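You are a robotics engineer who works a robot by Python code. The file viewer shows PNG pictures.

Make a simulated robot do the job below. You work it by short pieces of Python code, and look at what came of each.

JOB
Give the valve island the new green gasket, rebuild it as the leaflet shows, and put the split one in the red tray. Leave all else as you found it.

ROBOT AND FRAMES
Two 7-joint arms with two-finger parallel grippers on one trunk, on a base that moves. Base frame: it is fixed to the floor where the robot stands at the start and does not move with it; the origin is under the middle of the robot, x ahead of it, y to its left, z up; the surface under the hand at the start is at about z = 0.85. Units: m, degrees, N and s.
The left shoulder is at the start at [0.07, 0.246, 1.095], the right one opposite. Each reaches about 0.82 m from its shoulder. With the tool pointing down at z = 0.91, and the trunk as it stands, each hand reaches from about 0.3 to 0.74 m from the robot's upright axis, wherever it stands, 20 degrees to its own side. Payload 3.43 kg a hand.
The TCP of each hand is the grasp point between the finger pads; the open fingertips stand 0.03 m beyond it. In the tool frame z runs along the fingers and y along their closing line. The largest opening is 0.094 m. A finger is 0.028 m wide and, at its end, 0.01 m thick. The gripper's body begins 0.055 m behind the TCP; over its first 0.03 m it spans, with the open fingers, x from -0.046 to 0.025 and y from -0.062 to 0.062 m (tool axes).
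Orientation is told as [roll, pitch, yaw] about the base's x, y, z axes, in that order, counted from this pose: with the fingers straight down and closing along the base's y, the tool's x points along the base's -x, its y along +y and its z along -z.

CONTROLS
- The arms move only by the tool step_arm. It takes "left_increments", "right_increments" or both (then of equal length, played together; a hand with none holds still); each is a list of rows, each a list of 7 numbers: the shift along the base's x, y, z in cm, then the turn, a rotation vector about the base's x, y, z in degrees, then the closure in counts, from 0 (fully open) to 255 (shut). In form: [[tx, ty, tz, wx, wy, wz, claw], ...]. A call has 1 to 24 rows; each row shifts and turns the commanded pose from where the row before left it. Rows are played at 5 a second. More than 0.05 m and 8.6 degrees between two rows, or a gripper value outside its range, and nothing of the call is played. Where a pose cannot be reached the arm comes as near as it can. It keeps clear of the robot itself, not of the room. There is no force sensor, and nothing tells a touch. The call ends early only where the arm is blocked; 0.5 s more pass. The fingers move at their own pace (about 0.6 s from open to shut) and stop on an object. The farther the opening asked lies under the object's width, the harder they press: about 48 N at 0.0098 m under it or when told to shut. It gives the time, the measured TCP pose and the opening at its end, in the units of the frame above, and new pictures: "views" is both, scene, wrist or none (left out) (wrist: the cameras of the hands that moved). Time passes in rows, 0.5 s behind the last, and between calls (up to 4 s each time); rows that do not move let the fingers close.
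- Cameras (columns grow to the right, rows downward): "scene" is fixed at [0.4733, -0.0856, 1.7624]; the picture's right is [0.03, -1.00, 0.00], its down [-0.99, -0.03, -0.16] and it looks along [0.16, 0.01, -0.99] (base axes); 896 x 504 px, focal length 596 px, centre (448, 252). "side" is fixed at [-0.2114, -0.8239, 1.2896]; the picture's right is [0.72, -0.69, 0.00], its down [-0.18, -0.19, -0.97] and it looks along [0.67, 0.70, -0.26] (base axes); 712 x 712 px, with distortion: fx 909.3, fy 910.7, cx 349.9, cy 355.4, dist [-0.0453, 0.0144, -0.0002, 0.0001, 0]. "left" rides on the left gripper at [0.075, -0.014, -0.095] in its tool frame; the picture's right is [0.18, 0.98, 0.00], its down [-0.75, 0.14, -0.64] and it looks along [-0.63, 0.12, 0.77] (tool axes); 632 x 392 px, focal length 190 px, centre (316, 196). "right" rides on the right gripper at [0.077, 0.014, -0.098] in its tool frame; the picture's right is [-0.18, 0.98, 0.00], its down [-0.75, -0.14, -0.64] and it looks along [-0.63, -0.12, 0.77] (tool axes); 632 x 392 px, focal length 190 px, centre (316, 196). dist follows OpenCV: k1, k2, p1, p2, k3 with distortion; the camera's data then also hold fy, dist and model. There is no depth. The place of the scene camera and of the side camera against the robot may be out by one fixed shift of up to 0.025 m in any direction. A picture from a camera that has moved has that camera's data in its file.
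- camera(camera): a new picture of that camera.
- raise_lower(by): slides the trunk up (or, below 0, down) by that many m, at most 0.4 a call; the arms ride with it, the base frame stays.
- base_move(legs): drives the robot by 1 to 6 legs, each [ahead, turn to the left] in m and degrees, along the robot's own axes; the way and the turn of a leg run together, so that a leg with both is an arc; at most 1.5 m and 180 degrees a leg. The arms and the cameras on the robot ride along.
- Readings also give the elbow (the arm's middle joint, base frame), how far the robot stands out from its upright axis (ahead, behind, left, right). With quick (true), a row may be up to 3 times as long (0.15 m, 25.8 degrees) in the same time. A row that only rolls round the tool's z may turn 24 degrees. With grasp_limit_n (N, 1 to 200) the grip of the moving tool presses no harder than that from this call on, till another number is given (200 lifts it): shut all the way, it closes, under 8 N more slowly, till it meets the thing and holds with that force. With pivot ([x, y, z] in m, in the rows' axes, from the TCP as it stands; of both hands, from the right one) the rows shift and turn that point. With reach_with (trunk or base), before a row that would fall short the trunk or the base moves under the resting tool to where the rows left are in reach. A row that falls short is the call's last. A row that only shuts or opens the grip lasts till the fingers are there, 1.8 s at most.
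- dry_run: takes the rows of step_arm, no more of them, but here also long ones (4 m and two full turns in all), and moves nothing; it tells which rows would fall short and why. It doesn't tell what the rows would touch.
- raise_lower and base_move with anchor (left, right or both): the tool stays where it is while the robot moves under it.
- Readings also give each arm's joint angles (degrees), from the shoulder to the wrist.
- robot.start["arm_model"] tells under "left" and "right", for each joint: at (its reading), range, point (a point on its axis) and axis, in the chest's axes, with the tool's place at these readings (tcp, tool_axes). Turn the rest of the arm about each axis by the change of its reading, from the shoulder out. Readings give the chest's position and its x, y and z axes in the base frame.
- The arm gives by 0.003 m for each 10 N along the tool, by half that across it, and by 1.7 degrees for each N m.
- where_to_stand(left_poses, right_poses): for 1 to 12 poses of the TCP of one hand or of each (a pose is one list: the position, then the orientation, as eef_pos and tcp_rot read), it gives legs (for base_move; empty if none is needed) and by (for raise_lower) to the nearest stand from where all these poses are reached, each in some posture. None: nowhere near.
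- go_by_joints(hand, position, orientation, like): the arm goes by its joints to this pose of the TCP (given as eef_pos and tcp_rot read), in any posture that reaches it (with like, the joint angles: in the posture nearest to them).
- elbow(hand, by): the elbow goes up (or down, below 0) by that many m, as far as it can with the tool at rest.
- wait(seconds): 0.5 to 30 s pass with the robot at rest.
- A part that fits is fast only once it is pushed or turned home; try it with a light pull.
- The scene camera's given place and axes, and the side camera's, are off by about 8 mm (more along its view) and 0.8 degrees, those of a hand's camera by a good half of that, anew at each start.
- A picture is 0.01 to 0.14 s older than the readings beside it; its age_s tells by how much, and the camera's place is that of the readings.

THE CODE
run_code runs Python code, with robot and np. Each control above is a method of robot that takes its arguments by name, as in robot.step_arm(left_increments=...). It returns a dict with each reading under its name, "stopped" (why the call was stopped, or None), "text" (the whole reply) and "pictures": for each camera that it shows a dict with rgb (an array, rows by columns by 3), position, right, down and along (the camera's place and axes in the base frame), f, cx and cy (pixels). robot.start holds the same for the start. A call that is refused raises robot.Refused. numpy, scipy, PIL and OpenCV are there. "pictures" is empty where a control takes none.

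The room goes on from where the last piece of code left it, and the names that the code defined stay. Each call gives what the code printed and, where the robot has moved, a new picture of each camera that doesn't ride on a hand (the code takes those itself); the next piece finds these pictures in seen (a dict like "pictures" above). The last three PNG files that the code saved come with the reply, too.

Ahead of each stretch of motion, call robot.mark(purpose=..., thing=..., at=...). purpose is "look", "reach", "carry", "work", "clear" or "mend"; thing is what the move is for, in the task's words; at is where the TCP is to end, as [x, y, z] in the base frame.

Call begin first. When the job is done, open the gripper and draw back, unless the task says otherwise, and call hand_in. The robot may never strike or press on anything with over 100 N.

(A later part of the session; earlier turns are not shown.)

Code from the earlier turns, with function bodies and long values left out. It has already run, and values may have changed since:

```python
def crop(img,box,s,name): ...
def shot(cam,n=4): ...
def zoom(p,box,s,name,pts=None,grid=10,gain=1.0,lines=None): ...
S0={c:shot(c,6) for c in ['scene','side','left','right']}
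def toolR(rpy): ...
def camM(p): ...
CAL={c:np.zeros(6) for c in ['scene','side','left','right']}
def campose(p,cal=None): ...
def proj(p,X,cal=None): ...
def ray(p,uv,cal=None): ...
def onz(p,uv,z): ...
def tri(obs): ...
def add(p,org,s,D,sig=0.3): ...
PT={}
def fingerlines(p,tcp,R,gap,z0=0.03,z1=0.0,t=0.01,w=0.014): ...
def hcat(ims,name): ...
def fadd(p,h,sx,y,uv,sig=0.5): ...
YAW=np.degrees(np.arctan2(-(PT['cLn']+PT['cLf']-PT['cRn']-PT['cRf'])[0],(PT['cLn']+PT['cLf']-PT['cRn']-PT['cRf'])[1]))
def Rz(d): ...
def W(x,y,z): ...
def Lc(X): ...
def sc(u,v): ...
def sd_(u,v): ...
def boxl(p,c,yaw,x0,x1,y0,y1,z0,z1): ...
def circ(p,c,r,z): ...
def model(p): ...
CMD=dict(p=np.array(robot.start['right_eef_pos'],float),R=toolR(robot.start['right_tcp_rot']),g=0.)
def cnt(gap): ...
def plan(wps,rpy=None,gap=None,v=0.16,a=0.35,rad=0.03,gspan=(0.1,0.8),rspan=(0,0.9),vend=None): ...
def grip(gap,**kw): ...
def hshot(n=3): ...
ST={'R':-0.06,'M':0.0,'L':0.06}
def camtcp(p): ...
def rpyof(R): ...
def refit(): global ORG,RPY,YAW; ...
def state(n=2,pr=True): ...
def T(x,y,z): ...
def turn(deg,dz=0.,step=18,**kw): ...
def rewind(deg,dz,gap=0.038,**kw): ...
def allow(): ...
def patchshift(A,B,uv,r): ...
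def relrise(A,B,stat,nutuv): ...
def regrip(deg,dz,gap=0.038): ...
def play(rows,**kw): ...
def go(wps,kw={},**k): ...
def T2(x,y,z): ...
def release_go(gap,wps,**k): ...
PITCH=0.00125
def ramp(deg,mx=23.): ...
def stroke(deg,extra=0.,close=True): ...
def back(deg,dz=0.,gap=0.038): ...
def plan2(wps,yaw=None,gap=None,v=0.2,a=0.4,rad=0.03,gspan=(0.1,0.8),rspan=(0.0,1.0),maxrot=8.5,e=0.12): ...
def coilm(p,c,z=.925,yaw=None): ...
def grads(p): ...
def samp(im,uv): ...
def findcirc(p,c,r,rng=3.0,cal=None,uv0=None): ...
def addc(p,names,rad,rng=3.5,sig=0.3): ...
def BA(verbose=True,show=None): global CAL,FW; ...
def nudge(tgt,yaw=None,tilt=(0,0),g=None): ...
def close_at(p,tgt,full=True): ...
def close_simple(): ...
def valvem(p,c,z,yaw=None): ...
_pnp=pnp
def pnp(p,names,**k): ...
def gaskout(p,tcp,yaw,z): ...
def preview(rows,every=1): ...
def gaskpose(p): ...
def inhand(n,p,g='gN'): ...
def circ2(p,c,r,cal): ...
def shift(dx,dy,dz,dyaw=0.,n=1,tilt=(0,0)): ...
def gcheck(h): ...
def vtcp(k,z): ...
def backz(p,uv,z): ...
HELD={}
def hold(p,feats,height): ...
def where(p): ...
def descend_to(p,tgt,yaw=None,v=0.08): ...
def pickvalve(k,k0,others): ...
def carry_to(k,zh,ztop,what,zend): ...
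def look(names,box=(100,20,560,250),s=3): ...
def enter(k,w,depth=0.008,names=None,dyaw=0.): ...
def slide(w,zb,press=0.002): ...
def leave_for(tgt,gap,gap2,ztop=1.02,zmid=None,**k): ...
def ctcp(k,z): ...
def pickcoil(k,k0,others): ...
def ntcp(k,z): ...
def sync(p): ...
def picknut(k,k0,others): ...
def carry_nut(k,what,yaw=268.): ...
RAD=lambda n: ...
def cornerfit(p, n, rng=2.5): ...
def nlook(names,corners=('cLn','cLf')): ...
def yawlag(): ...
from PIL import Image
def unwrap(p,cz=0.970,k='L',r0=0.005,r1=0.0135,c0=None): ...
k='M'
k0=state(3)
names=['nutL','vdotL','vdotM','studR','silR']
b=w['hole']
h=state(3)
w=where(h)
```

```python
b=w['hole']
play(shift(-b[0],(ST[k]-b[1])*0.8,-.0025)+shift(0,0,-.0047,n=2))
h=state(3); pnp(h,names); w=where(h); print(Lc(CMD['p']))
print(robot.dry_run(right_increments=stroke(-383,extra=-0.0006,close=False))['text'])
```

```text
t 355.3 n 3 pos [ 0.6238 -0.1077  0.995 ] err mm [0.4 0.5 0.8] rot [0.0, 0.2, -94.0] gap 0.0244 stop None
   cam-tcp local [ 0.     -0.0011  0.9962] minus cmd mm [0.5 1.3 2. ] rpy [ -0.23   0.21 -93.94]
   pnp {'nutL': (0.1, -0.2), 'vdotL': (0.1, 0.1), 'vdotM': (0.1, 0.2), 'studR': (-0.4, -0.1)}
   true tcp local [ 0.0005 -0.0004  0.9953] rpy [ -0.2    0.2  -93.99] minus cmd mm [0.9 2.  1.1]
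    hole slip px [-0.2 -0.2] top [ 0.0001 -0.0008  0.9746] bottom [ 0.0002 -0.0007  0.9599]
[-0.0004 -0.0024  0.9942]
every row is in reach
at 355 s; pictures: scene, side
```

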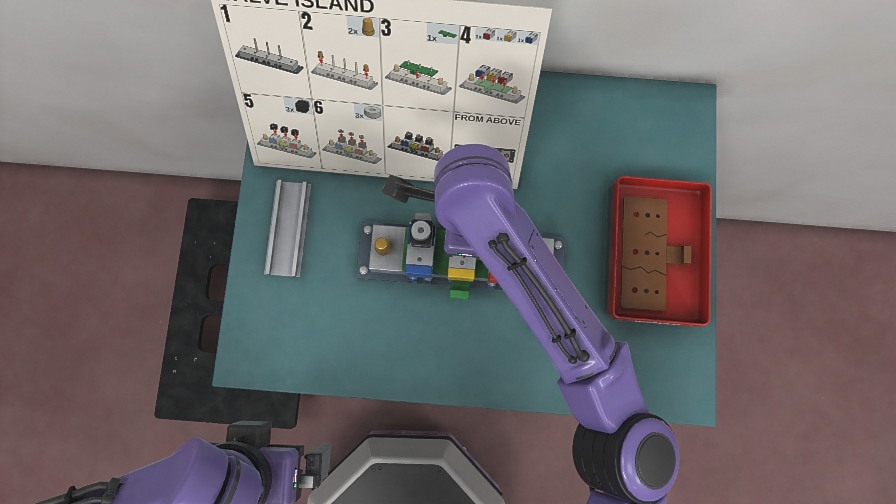

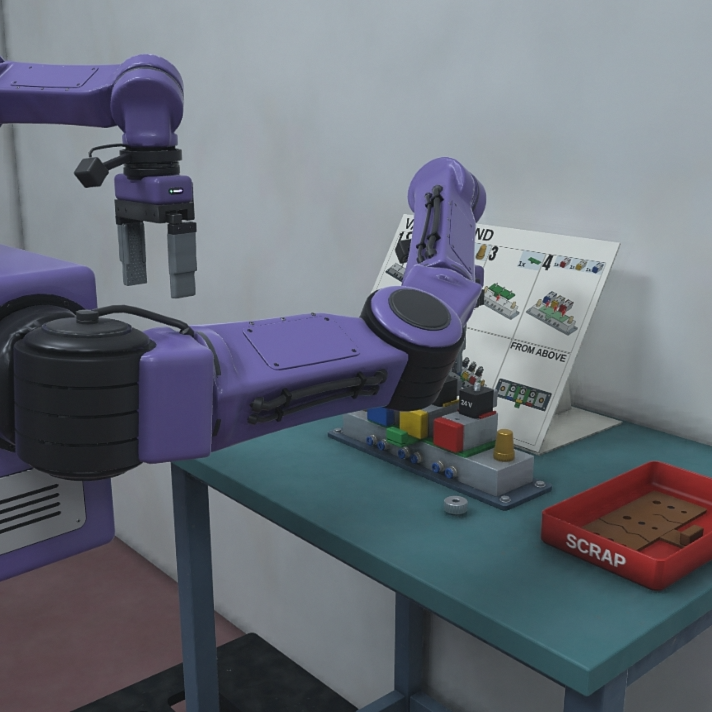

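```python
robot.mark(purpose='work',thing='nut on the yellow valve: screw it down',at=W(0,0,.990).tolist())
play(stroke(-383,extra=-0.0004,close=False))
h=state(3); pnp(h,names); w=where(h); print(Lc(CMD['p']),CMD['yaw'],yawlag()); allow()
zoom(h,(116,0,516,260),3,'a.png',gain=1.4)
```

```text
t 359.4 n 18 pos [ 0.6232 -0.1066  0.9947] err mm [-0.2  1.6  2.2] rot [0.0, 0.2, -117.2] gap 0.0241 stop None
   cam-tcp local [-0.0005 -0.0012  0.9942] minus cmd mm [-0.   1.2  1.7] rpy [  -0.14    0.13 -117.11]
   pnp {'nutL': (-0.3, 0.1), 'vdotL': (1.5, -0.2), 'vdotM': (3.8, 5.4), 'silR': (3.6, -2.8)}
   true tcp local [ 0.0003 -0.0004  0.9937] rpy [  -0.04    0.24 -117.03] minus cmd mm [0.7 2.  1.2]
    hole slip px [-0.3  0. ] top [-0.0001 -0.0006  0.973 ] bottom [-0.     -0.0005  0.9583]
[-0.0004 -0.0024  0.9925] -116.99999999999994 -0.20000000000004547
['right_joint angles: [124.2, 3.9, 36.3, 56.7, -5.2, -91.3, 172.2]', 'right_elbow: [0.323, -0.2464, 1.2359]', "right joints allow a turn about the tool's z of: [20.0, -360.0]"]
at 359 s; pictures: scene, side, a.png
```

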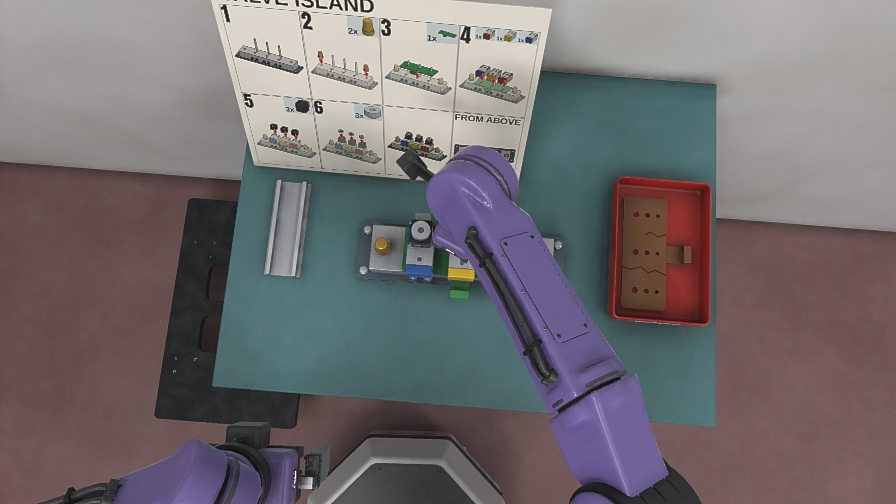

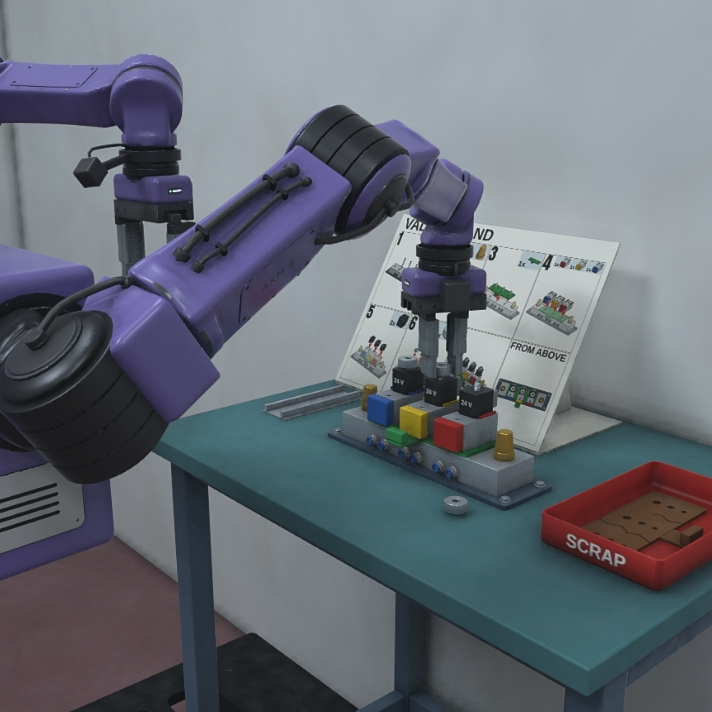

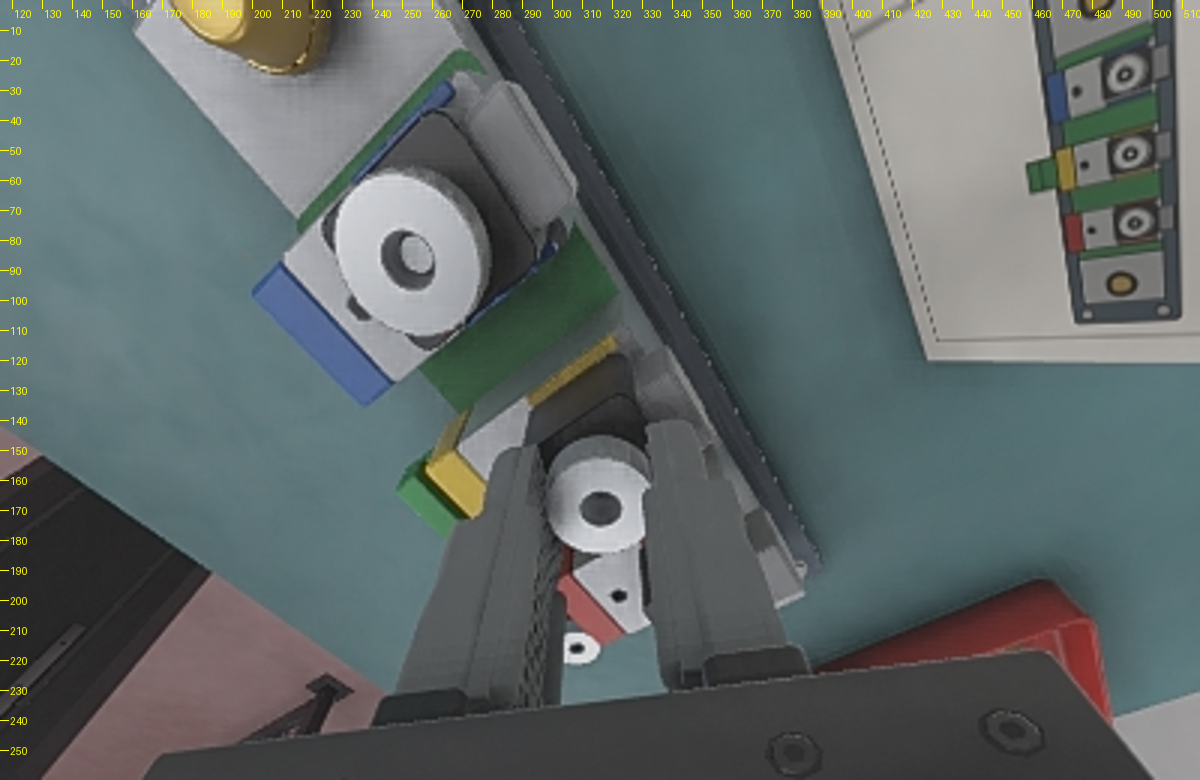

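```python
pnp(h,['nutL','vdotR','pnutR']); w=where(h)
s1=shot('side',4)
ims=[np.array(Image.fromarray(np.clip(p['rgb'],0,255).astype(np.uint8)).crop((380,335,500,425)).resize((720,540),Image.BICUBIC)) for p in (S0['side'],s1)]
Image.fromarray(np.hstack(ims)).save('b.png')
```

```text
pnp {'nutL': (0.0, -0.1), 'vdotR': (0.2, 0.2), 'pnutR': (-1.0, -0.1)}
   true tcp local [ 0.0002 -0.0004  0.9944] rpy [  -0.15    0.16 -117.18] minus cmd mm [0.6 2.  1.9]
    hole slip px [-0.3  0. ] top [-0.0002 -0.0005  0.9736] bottom [-0.0001 -0.0005  0.9589]
at 359 s; pictures: b.png
```

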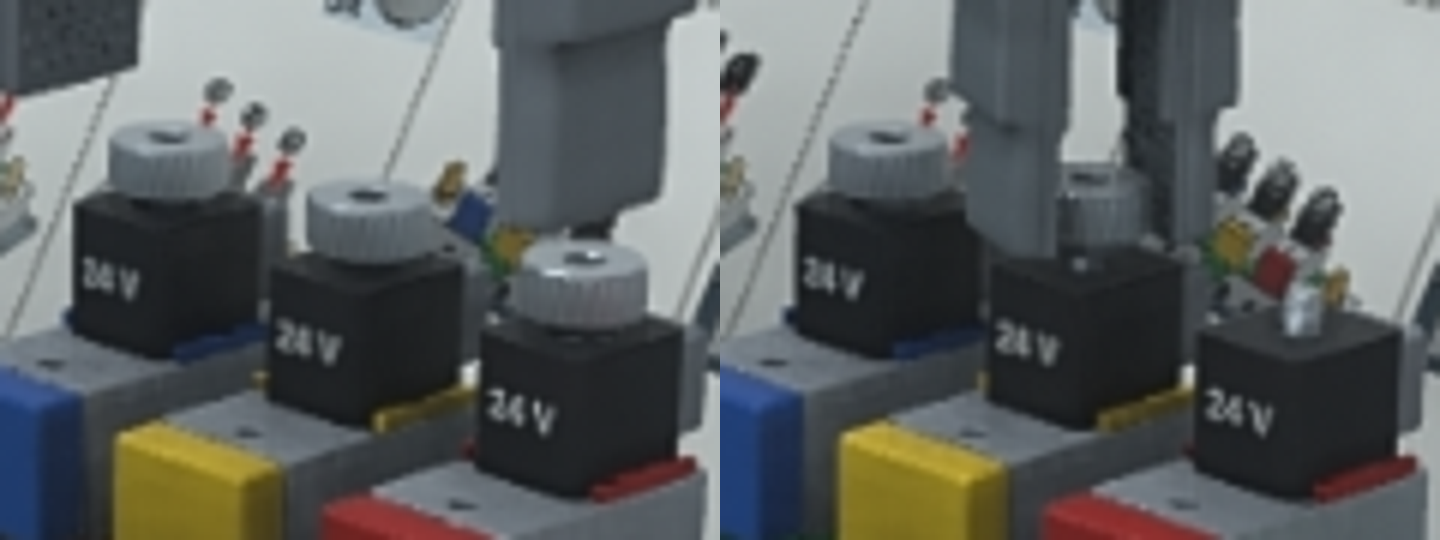

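```python
play(back(383,dz=0.003))
h=state(3); pnp(h,names); print(findcirc(h,W(0,0,.9735),.0046,5)[0])
```

```text
t 364.0 n 19 pos [ 0.6249 -0.1059  0.9951] err mm [ 1.5  2.3 -0.4] rot [0.0, 0.2, -93.7] gap 0.0377 stop None
   cam-tcp local [-0.0002 -0.0001  0.9945] minus cmd mm [ 0.2  2.3 -1. ] rpy [ -0.38   0.06 -93.52]
   pnp {'nutL': (0.1, -0.3), 'vdotL': (0.1, 0.0), 'vdotM': (0.0, 0.4), 'studR': (-0.3, 0.0)}
   true tcp local [0.0001 0.0007 0.995 ] rpy [ -0.37   0.01 -93.59] minus cmd mm [ 0.5  3.1 -0.5]
[317.3577 169.908 ]
at 364 s; pictures: scene, side
```

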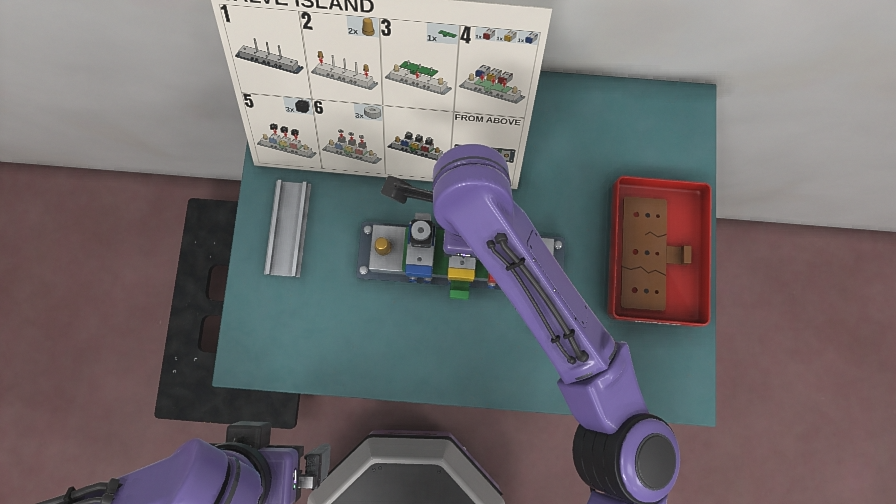

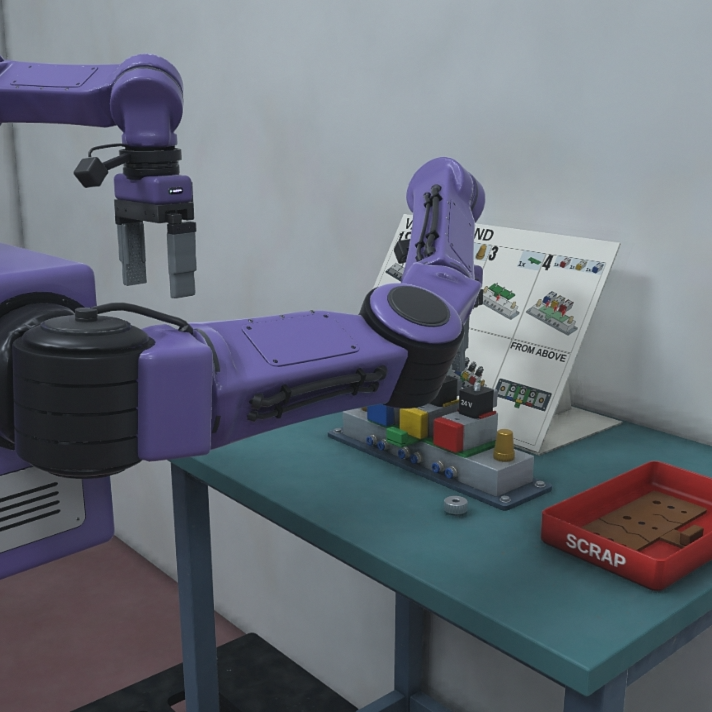

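```python
play(stroke(-383)); print(yawlag())
play(back(383))
play(stroke(-383)); print(yawlag())
play(back(383))
h=state(3); pnp(h,names); print(findcirc(h,W(0,0,.971),.0046,5)[0]); print(CMD['yaw'],Lc(CMD['p']))
```

```text
t 368.6 n 19 pos [ 0.624  -0.1056  0.9941] err mm [ 0.6  2.6 -0.1] rot [-0.1, 0.3, -117.4] gap 0.0245 stop None
-0.40000000000006253
t 373.2 n 19 pos [ 0.6244 -0.1056  0.9942] err mm [1.  2.6 0. ] rot [-0.1, 0.1, -93.5] gap 0.0385 stop None
t 377.7 n 19 pos [ 0.6231 -0.1071  0.993 ] err mm [-0.3  1.1  0.2] rot [0.0, 0.0, -116.8] gap 0.0247 stop None
0.1999999999999318
t 382.3 n 19 pos [ 0.6244 -0.1066  0.9915] err mm [ 1.   1.6 -1.3] rot [-0.1, 0.0, -93.7] gap 0.0385 stop None
   cam-tcp local [ 0.0008 -0.0018  0.992 ] minus cmd mm [ 1.2  0.6 -0.8] rpy [ -0.22   0.01 -93.65]
   pnp {'nutL': (0.0, -0.0), 'vdotL': (-0.1, -0.2), 'vdotM': (0.2, 0.9), 'studR': (-0.3, -0.1)}
   true tcp local [ 0.0005 -0.0002  0.9916] rpy [ -0.24   0.08 -93.71] minus cmd mm [ 0.9  2.2 -1.2]
[316.5875 170.0102]
266.0 [-0.0004 -0.0024  0.9928]
at 382 s; pictures: scene, side
```

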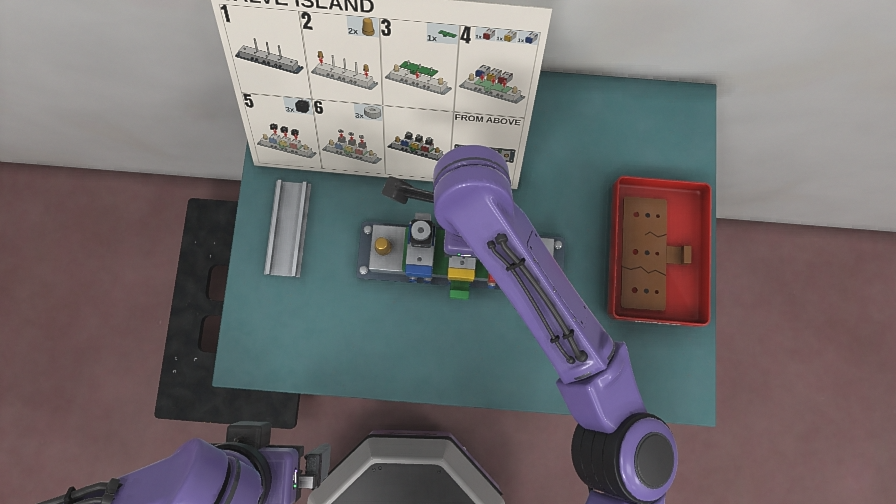

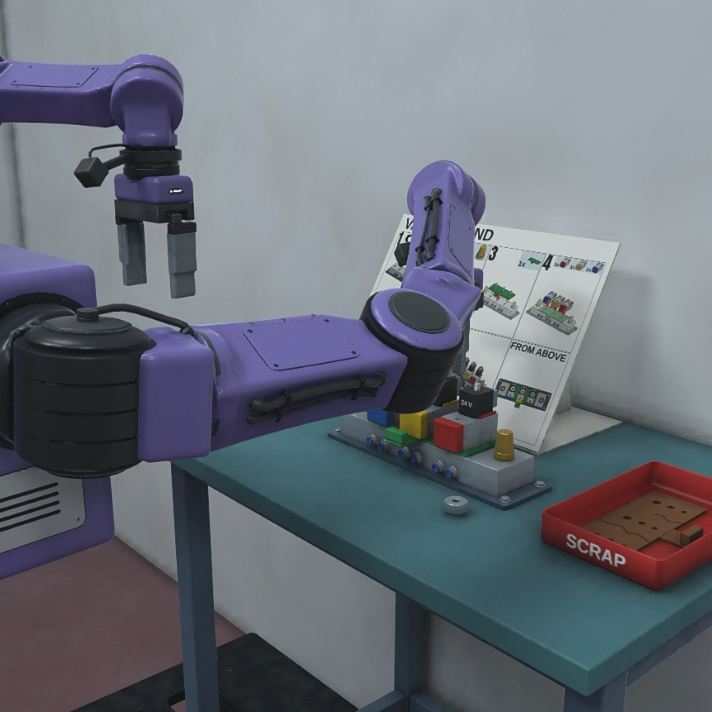

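```python
def laststroke():
    d=-np.array([9,17]+[23.5]*10+[19,14,11,10,8,6.])
    done=np.minimum(np.cumsum(-d),291.); dz=np.diff(np.r_[0,done])
    return [[0,0,0,0,0,0,255.]]+[[0,0,float(-z/360*PITCH*100),0,0,float(x),255.] for x,z in zip(d,dz)]
rows=laststroke(); print(sum(r[5] for r in rows),PITCH)
play(rows); print(CMD['yaw'],yawlag())
m1=state(3); pnp(m1,['nutL','vdotL','vdotM','vdotR','silL','pnutR']); print(findcirc(m1,W(0,0,.970),.0046,5)[0])
zoom(m1,(116,0,516,260),3,'a.png',gain=1.4)
```

```text
-329.0 0.00125
t 386.9 n 19 pos [ 0.6243 -0.1049  0.9907] err mm [ 0.9  3.3 -1.1] rot [0.1, 0.1, -61.9] gap 0.0241 stop None
-63.0 1.0999999999999943
   cam-tcp local [0.0015 0.0006 0.9918] minus cmd mm [ 1.9  3.1 -0. ] rpy [ -0.16   0.12 -62.03]
   pnp {'nutL': (-0.1, -0.3), 'vdotL': (0.1, 0.2), 'vdotM': (-0.1, 0.0), 'vdotR': (5.4, 1.9), 'pnutR': (0.0, -0.2)}
   true tcp local [-0.0002  0.0012  0.9909] rpy [ -0.18   0.12 -62.01] minus cmd mm [ 0.2  3.7 -0.9]
[317.212  170.9326]
at 387 s; pictures: scene, side, a.png
```

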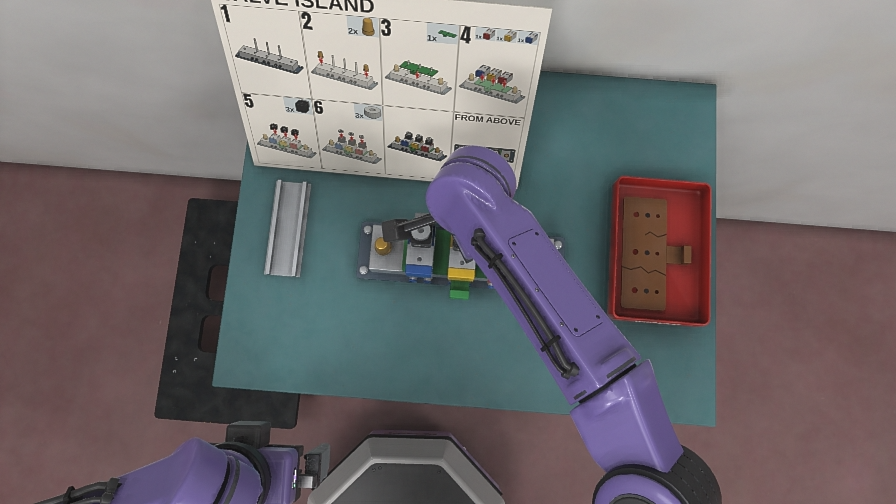

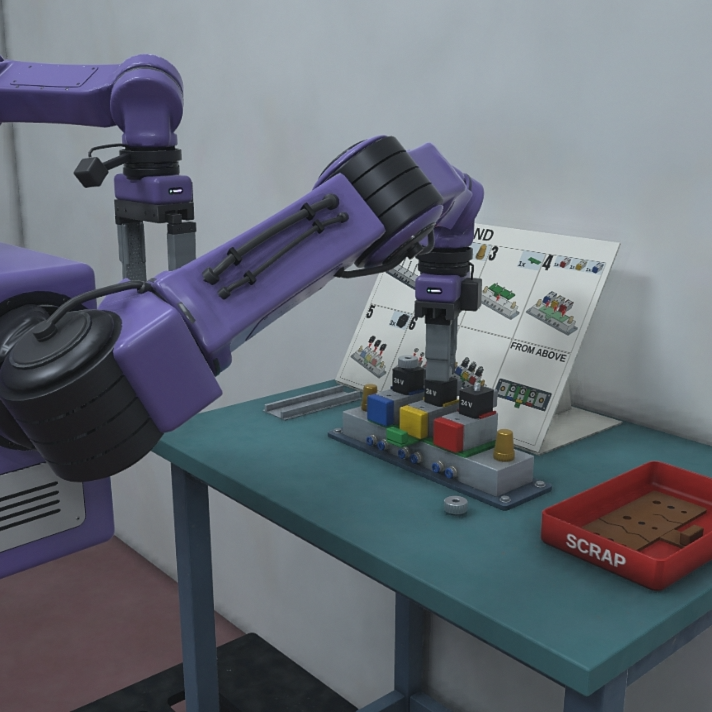

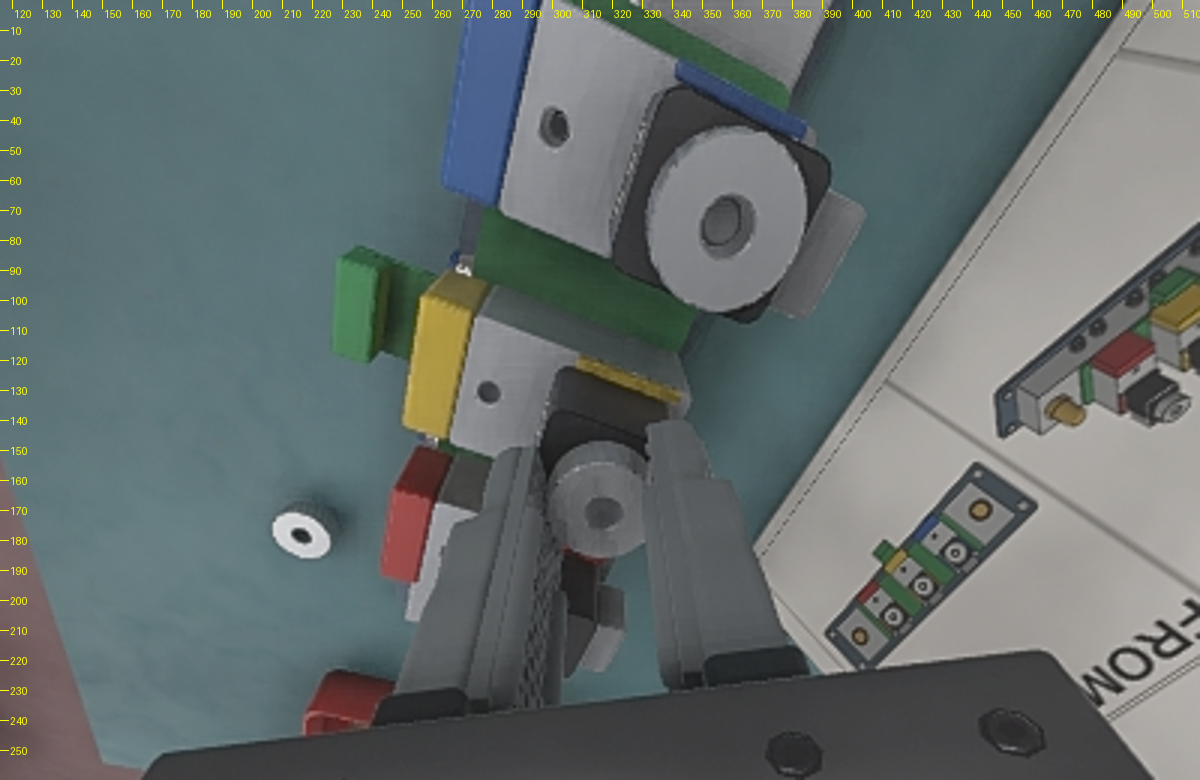

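```python
robot.mark(purpose='work',thing='nut on the yellow valve: light pull check',at=W(0,0,.992).tolist())
play(shift(0,0,.004,n=2))
m2=state(3); pnp(m2,['nutL','vdotL','vdotM','pnutR']); print(findcirc(m2,W(0,0,.970),.0046,5)[0],yawlag())
```

```text
t 387.5 n 2 pos [ 0.6244 -0.1049  0.9907] err mm [ 1.   3.3 -5.1] rot [0.0, 0.2, -62.4] gap 0.0241 stop None
   cam-tcp local [0.0004 0.     0.99  ] minus cmd mm [ 0.8  2.4 -5.8] rpy [ -0.08   0.16 -62.3 ]
   pnp {'nutL': (0.0, -0.3), 'vdotL': (0.1, 0.2), 'vdotM': (-0.2, 0.2), 'pnutR': (-0.2, -0.1)}
   true tcp local [-0.0002  0.0013  0.9909] rpy [ -0.14   0.14 -62.35] minus cmd mm [ 0.2  3.7 -4.9]
[317.0344 170.8652] 0.5999999999999943
at 387 s; pictures: scene, side
```

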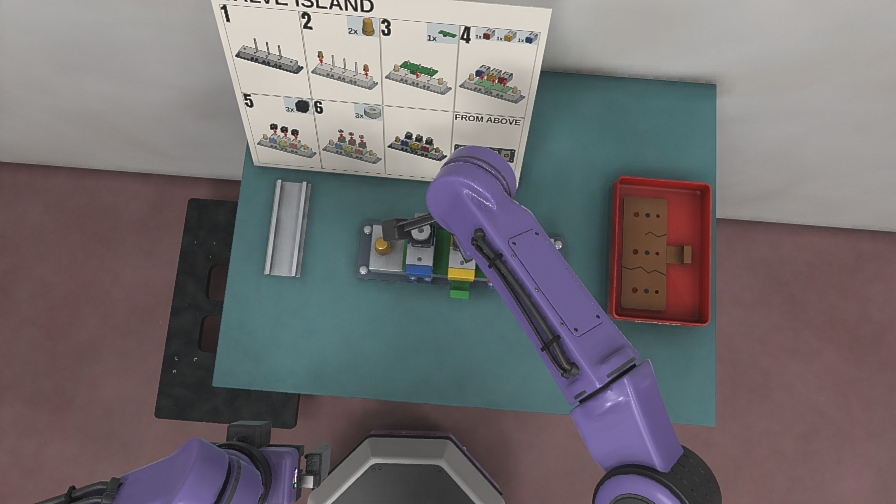

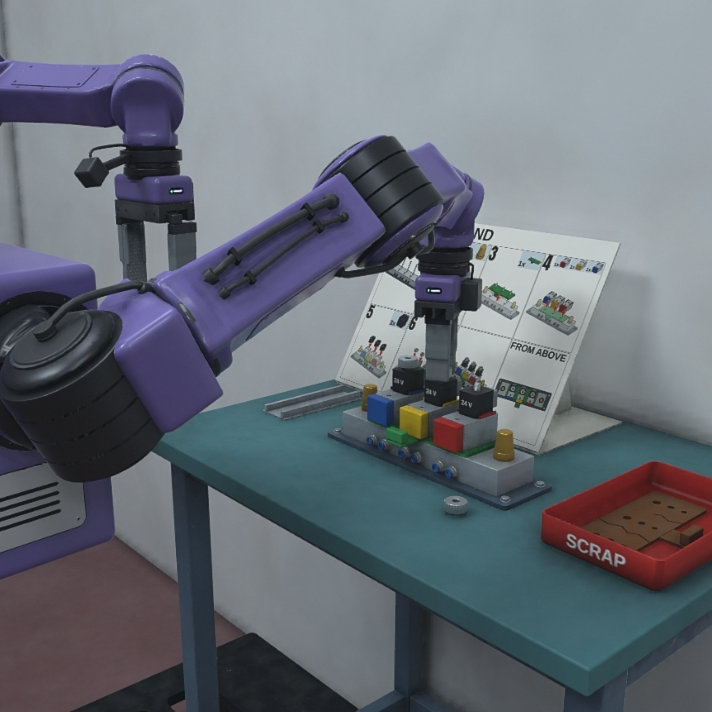

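```python
k='R'
robot.mark(purpose='reach',thing='nut for the red valve',at=ntcp(k,.8821).tolist())
leave_for(ntcp(k,.897),0.040,0.040,zmid=1.01,yaw=YAW+135,rspan=(0.22,0.92),kw=dict(quick=True),maxrot=14)
k0=state(3); pnp(k0,['pnutR']); print(Lc(k0['tt']),Lc(ntcp(k,.897)))
zoom(k0,(66,0,466,260),3,'a.png',pts=[proj(k0,PT[n])[0] for n in ['pnutR','silR','vdotR','bRn','cRn']])
```

```text
t 392.8 n 24 pos [ 0.5161 -0.2241  0.8961] err mm [ 1.5  1.5 -0.9] rot [0.0, 0.0, 132.4] gap 0.0401 stop None
   cam-tcp local [-0.1028 -0.1229  0.8963] minus cmd mm [ 0.6  2.1 -0.7] rpy [ -0.14  -0.01 132.45]
   pnp {'pnutR': (-0.0, -0.1)}
   true tcp local [-0.1023 -0.1234  0.8959] rpy [ -0.14   0.03 132.44] minus cmd mm [ 1.   1.6 -1.1]
[-0.1023 -0.1234  0.8959] [-0.1033 -0.1251  0.897 ]
at 393 s; pictures: scene, side, a.png
```

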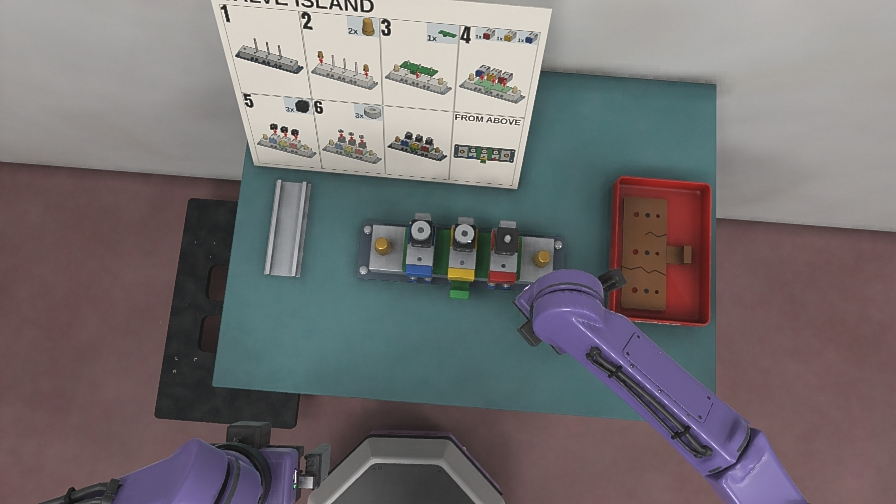

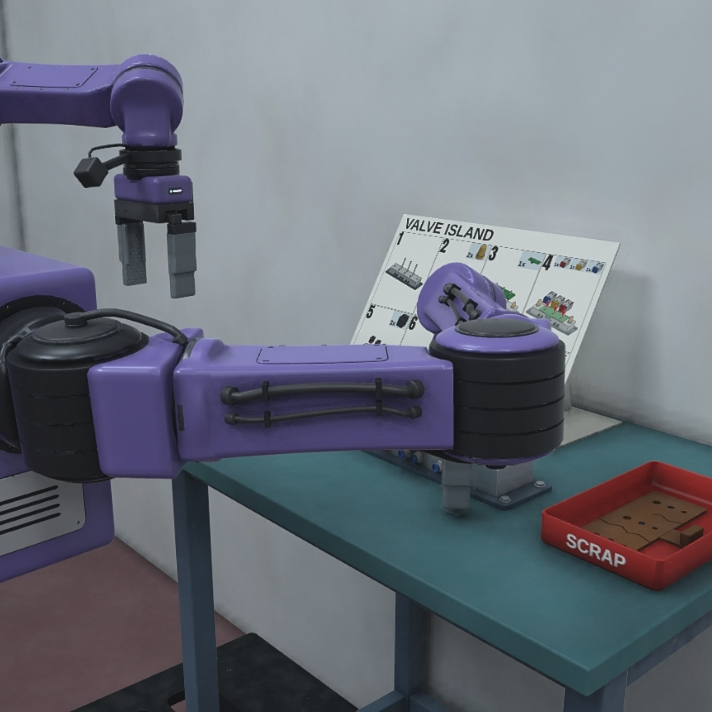

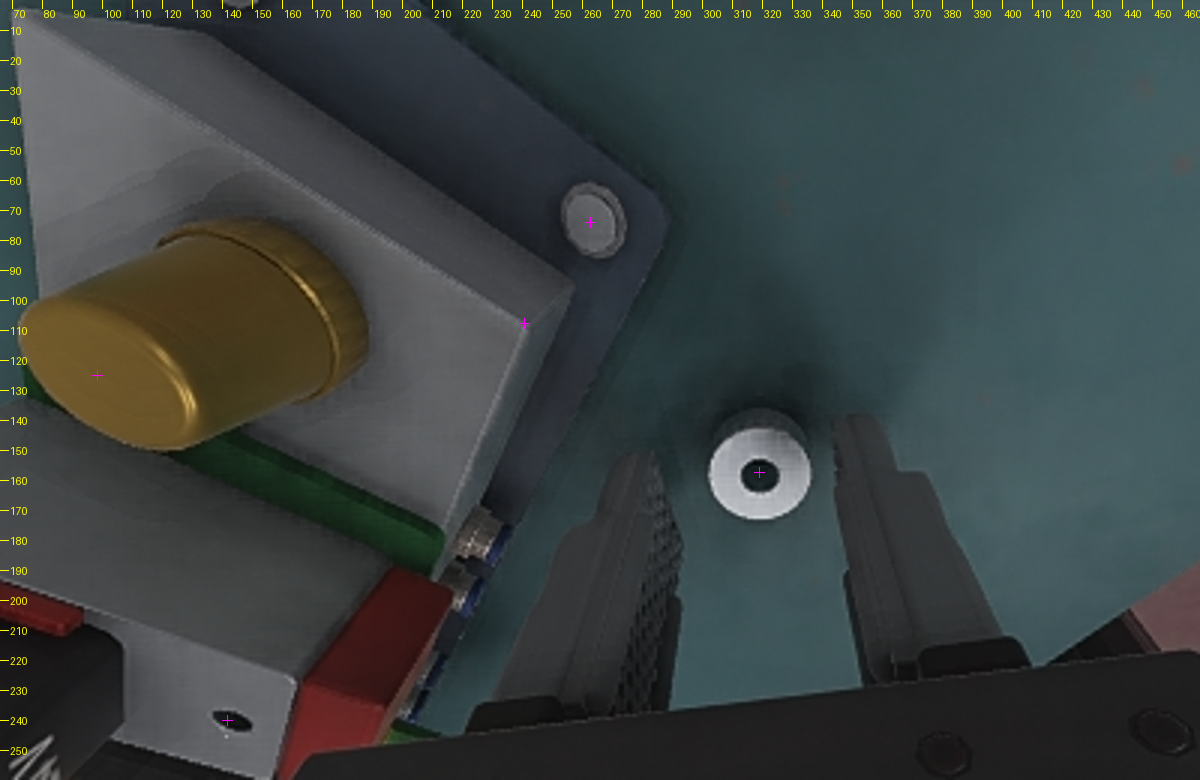

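```python
pnp(k0,['pnutR','bRn','vdotR'])
g=picknut(k,k0,['bRn'])
carry_nut(k,'nut, onto the red valve',yaw=266.)
h=state(3)
names=['nutL','nutM','vdotL','vdotM','vdotR','silR']
pnp(h,names); w=where(h)
zoom(h,(116,0,516,260),3,'a.png',pts=[proj(h,PT[n])[0] for n in names],gain=1.4)
allow()
```

```text
pnp {'pnutR': (-0.1, -0.2), 'bRn': (0.0, 0.1)}
   true tcp local [-0.1025 -0.1232  0.8955] rpy [ -0.14   0.02 132.45] minus cmd mm [ 0.8  1.9 -1.5]
t 393.7 n 4 pos [ 0.5142 -0.2258  0.8828] err mm [-0.4 -0.2  0.8] rot [0.0, 0.0, 132.3] gap 0.0401 stop None
   cam-tcp local [-0.1031 -0.1261  0.8836] minus cmd mm [ 0.2 -1.1  1.6] rpy [ -0.21   0.   132.36]
   pnp {'bRn': (0.1, 0.1), 'pnutR': (-0.1, -0.1)}
   true tcp local [-0.1042 -0.1248  0.8819] rpy [ -0.2   -0.02 132.37] minus cmd mm [-0.8  0.2 -0.1]
   off [-0.8029  0.2813 -0.1982]
t 394.5 n 2 pos [ 0.513  -0.2266  0.8821] err mm [-2.2 -0.8 -0.1] rot [0.0, 0.0, 132.3] gap 0.0242 stop None
   cam-tcp local [-0.1048 -0.1259  0.8843] minus cmd mm [-2.1 -0.7  2.1] rpy [ -0.19  -0.01 132.37]
   pnp {'bRn': (0.0, -0.0)}
   true tcp local [-0.1045 -0.1266  0.884 ] rpy [ -0.18   0.02 132.36] minus cmd mm [-1.8 -1.4  1.9]
   held hole [316.4 169.5] tool [-0.001  -0.0005  0.0223] q 2.04
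21 every row is in reach
t 399.1 n 21 pos [ 0.6212 -0.1662  1.0083] err mm [-0.4 -1.5  0.3] rot [-0.3, 0.0, -94.2] gap 0.0242 stop None
   cam-tcp local [ 0.002  -0.0605  1.0089] minus cmd mm [ 1.5 -1.5  0.9] rpy [ -0.29  -0.01 -94.23]
   pnp {'nutM': (-0.1, -0.2), 'vdotM': (0.1, 0.1), 'vdotR': (-0.1, -0.1), 'silR': (-0.2, 0.8)}
   true tcp local [ 0.0007 -0.0591  1.0091] rpy [ -0.34  -0.01 -94.26] minus cmd mm [ 0.2 -0.1  1.1]
    hole slip px [-0.4 -0. ] top [ 0.     -0.0601  0.9868] bottom [-0.     -0.0601  0.9721]
['right_joint angles: [86.4, 21.5, 117.2, 61.2, -49.2, -143.9, -172.9]', 'right_elbow: [0.3483, -0.3269, 1.0878]', "right joints allow a turn about the tool's z of: [360.0, -10.0]"]
at 399 s; pictures: scene, side, a.png
```

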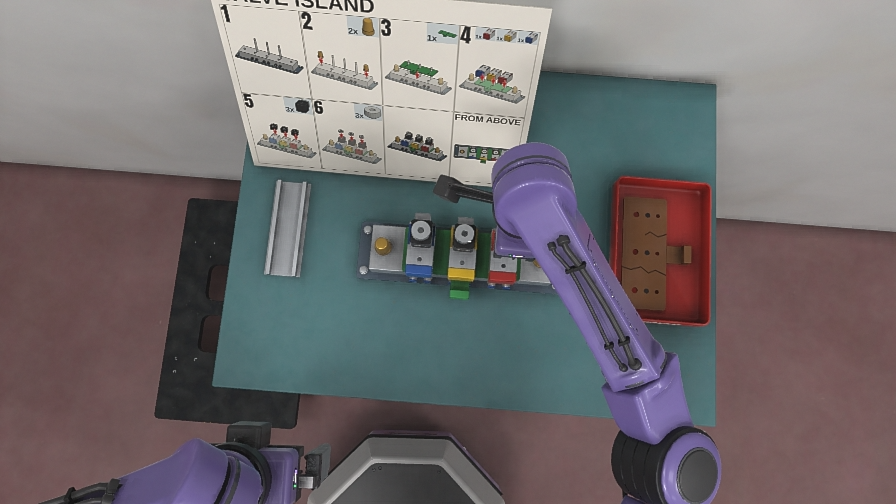

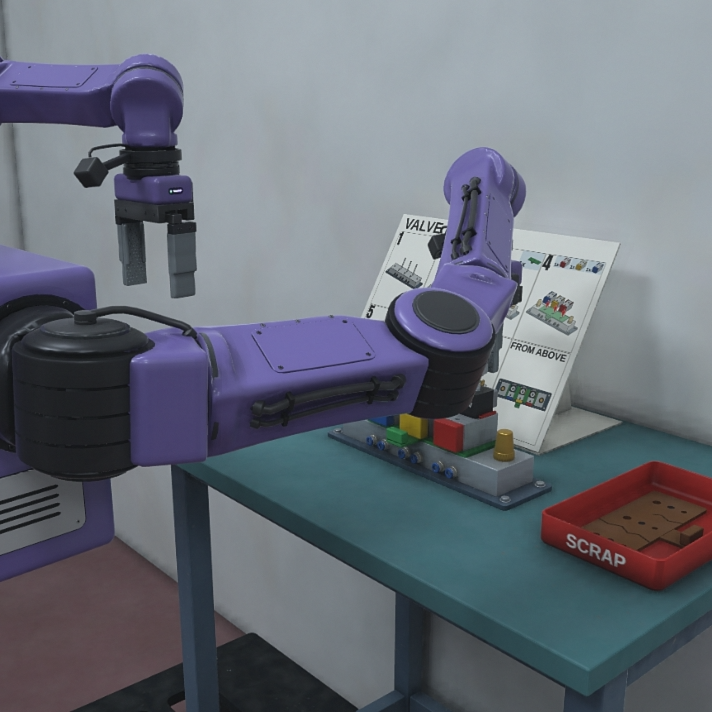

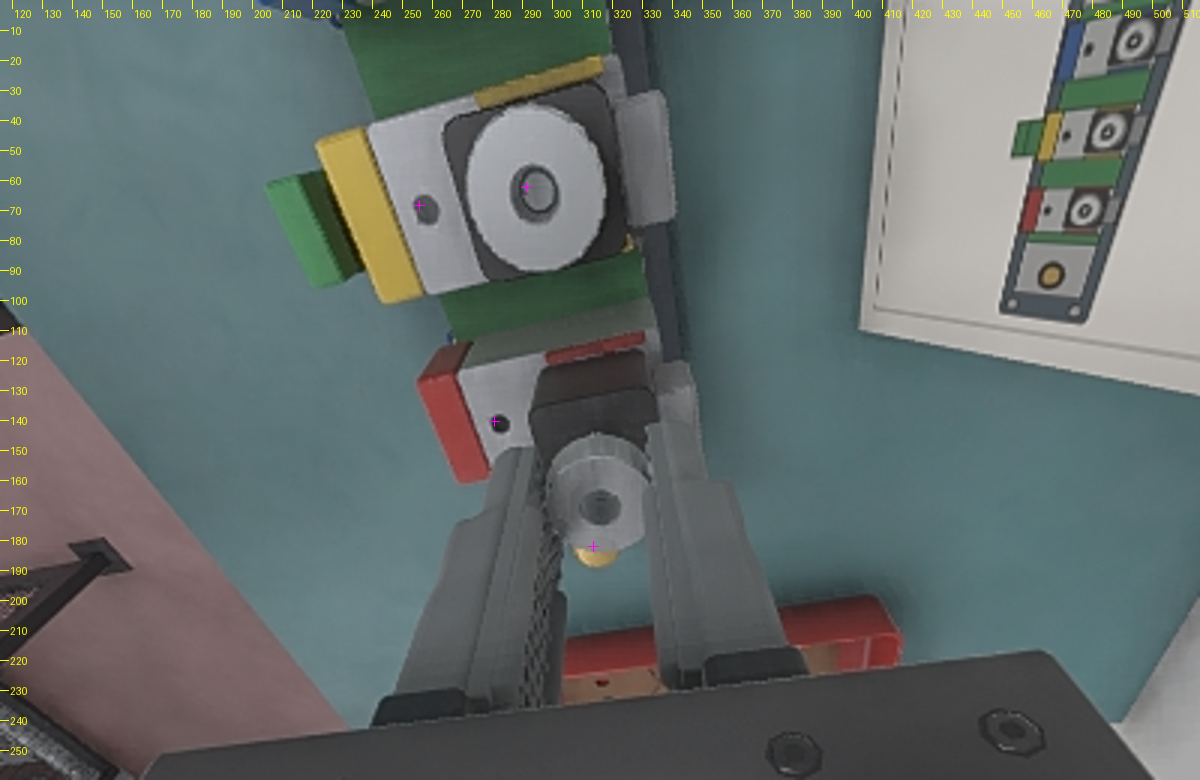

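```python
pnp(g,['bRn','silR','vdotR'])
old=CAL['right'].copy(); CAL['right']=old+g['d']
try: cu=cornerfit(g,'cRn',2.5)
finally: CAL['right']=old
print(cu)
_pnp(g,['bRn','silR','vdotR'],manual={'cRn':cu})
_pnp(g,['bRn','vdotR'],manual={'cRn':cu})
zoom(g,(16,0,416,260),3,'a.png',pts=[proj(g,PT[n],{'right':CAL['right']+g['d']})[0] for n in ['pnutR','silR','vdotR','bRn','cRn','bRf']],gain=1.4)
```

```text
   pnp {'bRn': (0.1, 0.2), 'silR': (-0.2, -0.6)}
   true tcp local [-0.1044 -0.1266  0.8842] rpy [ -0.15  -0.09 132.27] minus cmd mm [-1.7 -1.4  2. ]
[227.8421 121.0329]
   pnp {'bRn': (0.5, 0.1), 'silR': (-0.0, -0.5), 'cRn': (-1.2, 0.0)}
   true tcp local [-0.1042 -0.1264  0.884 ] rpy [ -0.12  -0.08 132.26] minus cmd mm [-1.5 -1.2  1.9]
   pnp {'bRn': (0.3, 0.1), 'cRn': (-1.4, -0.1)}
   true tcp local [-0.1043 -0.1266  0.8841] rpy [ -0.15  -0.03 132.33] minus cmd mm [-1.6 -1.3  2. ]
at 399 s; pictures: a.png
```

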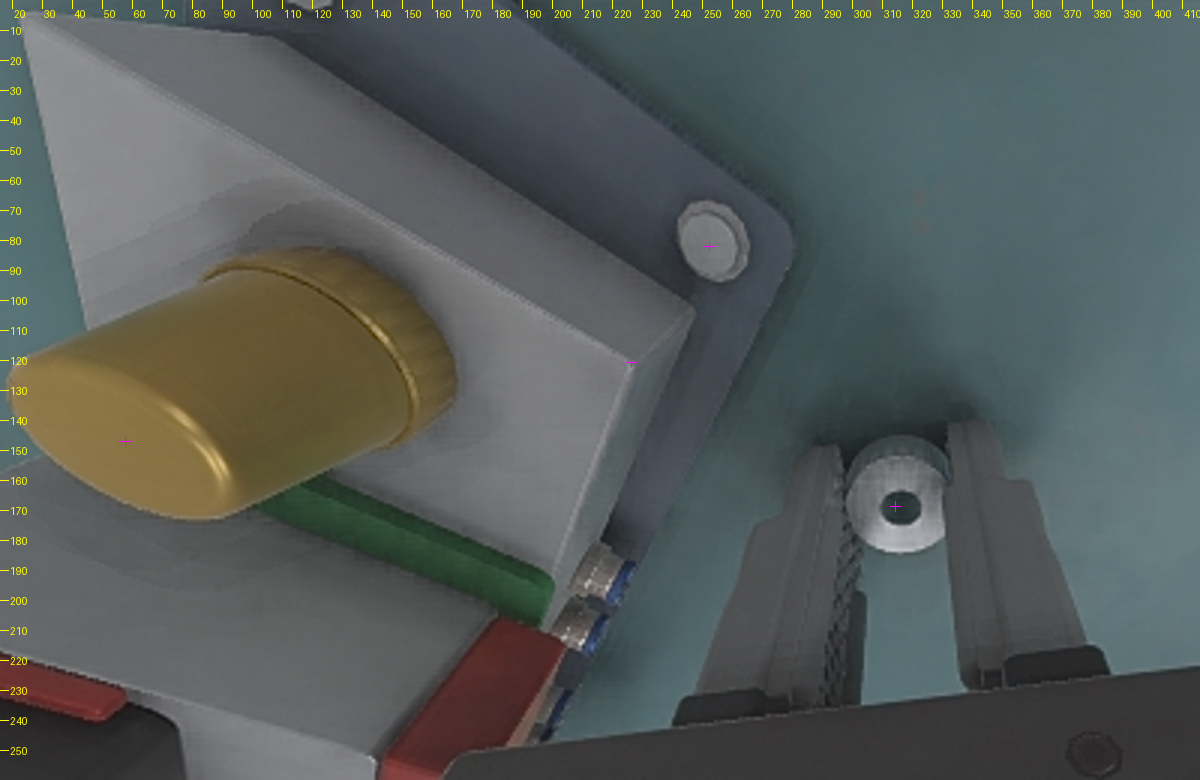

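```python
uv,tl,r=HELD['f']['hole']; cam=np.array([0.077,0.014,-0.098]); tl2=cam+(tl-cam)*(0.0213+0.098)/(tl[2]+0.098); print(tl2)
HELD['f']['hole']=(uv,tl2,r)
names=['nutM','vdotM','vdotR']
pnp(h,names); w=where(h); b=w['hole']
play(shift(-b[0],(ST[k]-b[1])*0.9,-.004)+shift(0,0,-.0028))
h=state(3); pnp(h,names); w=where(h)
```

```text
[-0.0003 -0.0004  0.0213]
   pnp {'nutM': (-0.0, -0.2), 'vdotM': (0.1, 0.2), 'vdotR': (-0.2, 0.0)}
   true tcp local [ 0.0007 -0.0591  1.0088] rpy [ -0.34   0.01 -94.24] minus cmd mm [ 0.2 -0.1  0.8]
    hole slip px [-0.4 -0.1] top [ 0.0002 -0.0594  0.9875] bottom [ 0.0001 -0.0595  0.9728]
t 399.8 n 2 pos [ 0.62   -0.1655  1.0014] err mm [-1.4 -0.3  0.2] rot [-0.3, 0.0, -94.2] gap 0.0242 stop None
   cam-tcp local [-0.0006 -0.0589  1.0015] minus cmd mm [-1.1  0.6  0.2] rpy [ -0.38   0.02 -94.17]
   pnp {'nutM': (0.1, -0.1), 'vdotM': (0.0, 0.1), 'vdotR': (-0.2, 0.0)}
   true tcp local [-0.0003 -0.059   1.0016] rpy [ -0.38  -0.03 -94.17] minus cmd mm [-0.7  0.5  0.4]
    hole slip px [-0.4 -0.1] top [-0.0009 -0.0594  0.9803] bottom [-0.0009 -0.0594  0.9656]
at 400 s; pictures: scene, side
```

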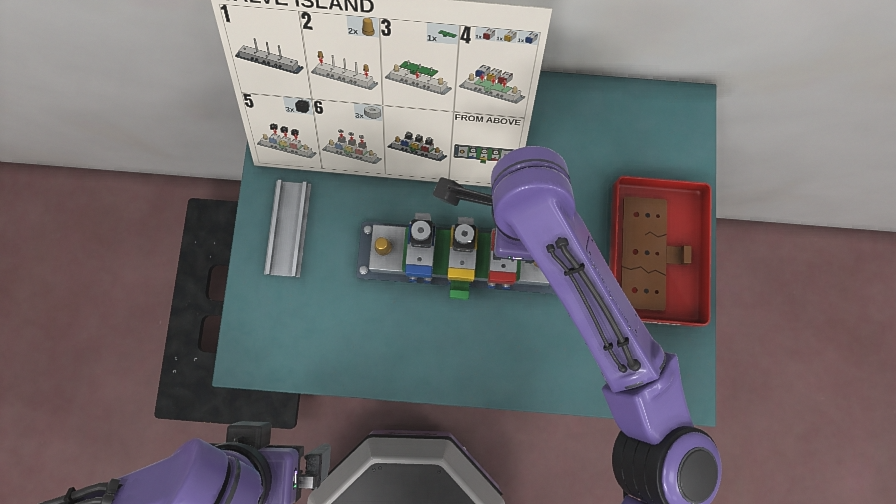

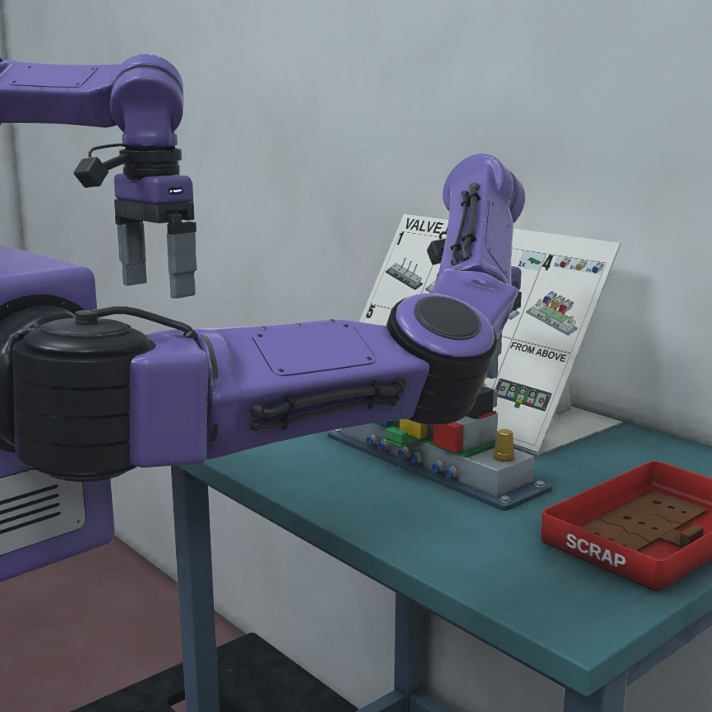

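```python
b=w['hole']
play(shift(-b[0],(ST[k]-b[1]),-.0015)+shift(0,0,-.0064,n=2))
h=state(3); pnp(h,names); w=where(h); print(Lc(CMD['p']))
print(robot.dry_run(right_increments=stroke(-383,extra=-0.0004,close=False))['text'])
```

```text
t 400.9 n 3 pos [ 0.621  -0.1675  0.9963] err mm [-1.3 -1.6  3. ] rot [-0.2, 0.0, -94.3] gap 0.0242 stop None
   cam-tcp local [ 0.0002 -0.0602  0.9955] minus cmd mm [-1.2 -0.1  2.1] rpy [ -0.32  -0.06 -94.26]
   pnp {'nutM': (0.0, -0.1), 'vdotM': (0.1, 0.1), 'vdotR': (-0.2, 0.1)}
   true tcp local [ 0.0005 -0.0603  0.9956] rpy [ -0.33  -0.12 -94.28] minus cmd mm [-0.9 -0.2  2.3]
    hole slip px [-0.4 -0. ] top [-0.0001 -0.0607  0.9743] bottom [-0.0001 -0.0607  0.9596]
[ 0.0014 -0.0601  0.9933]
every row is in reach
at 401 s; pictures: scene, side
```

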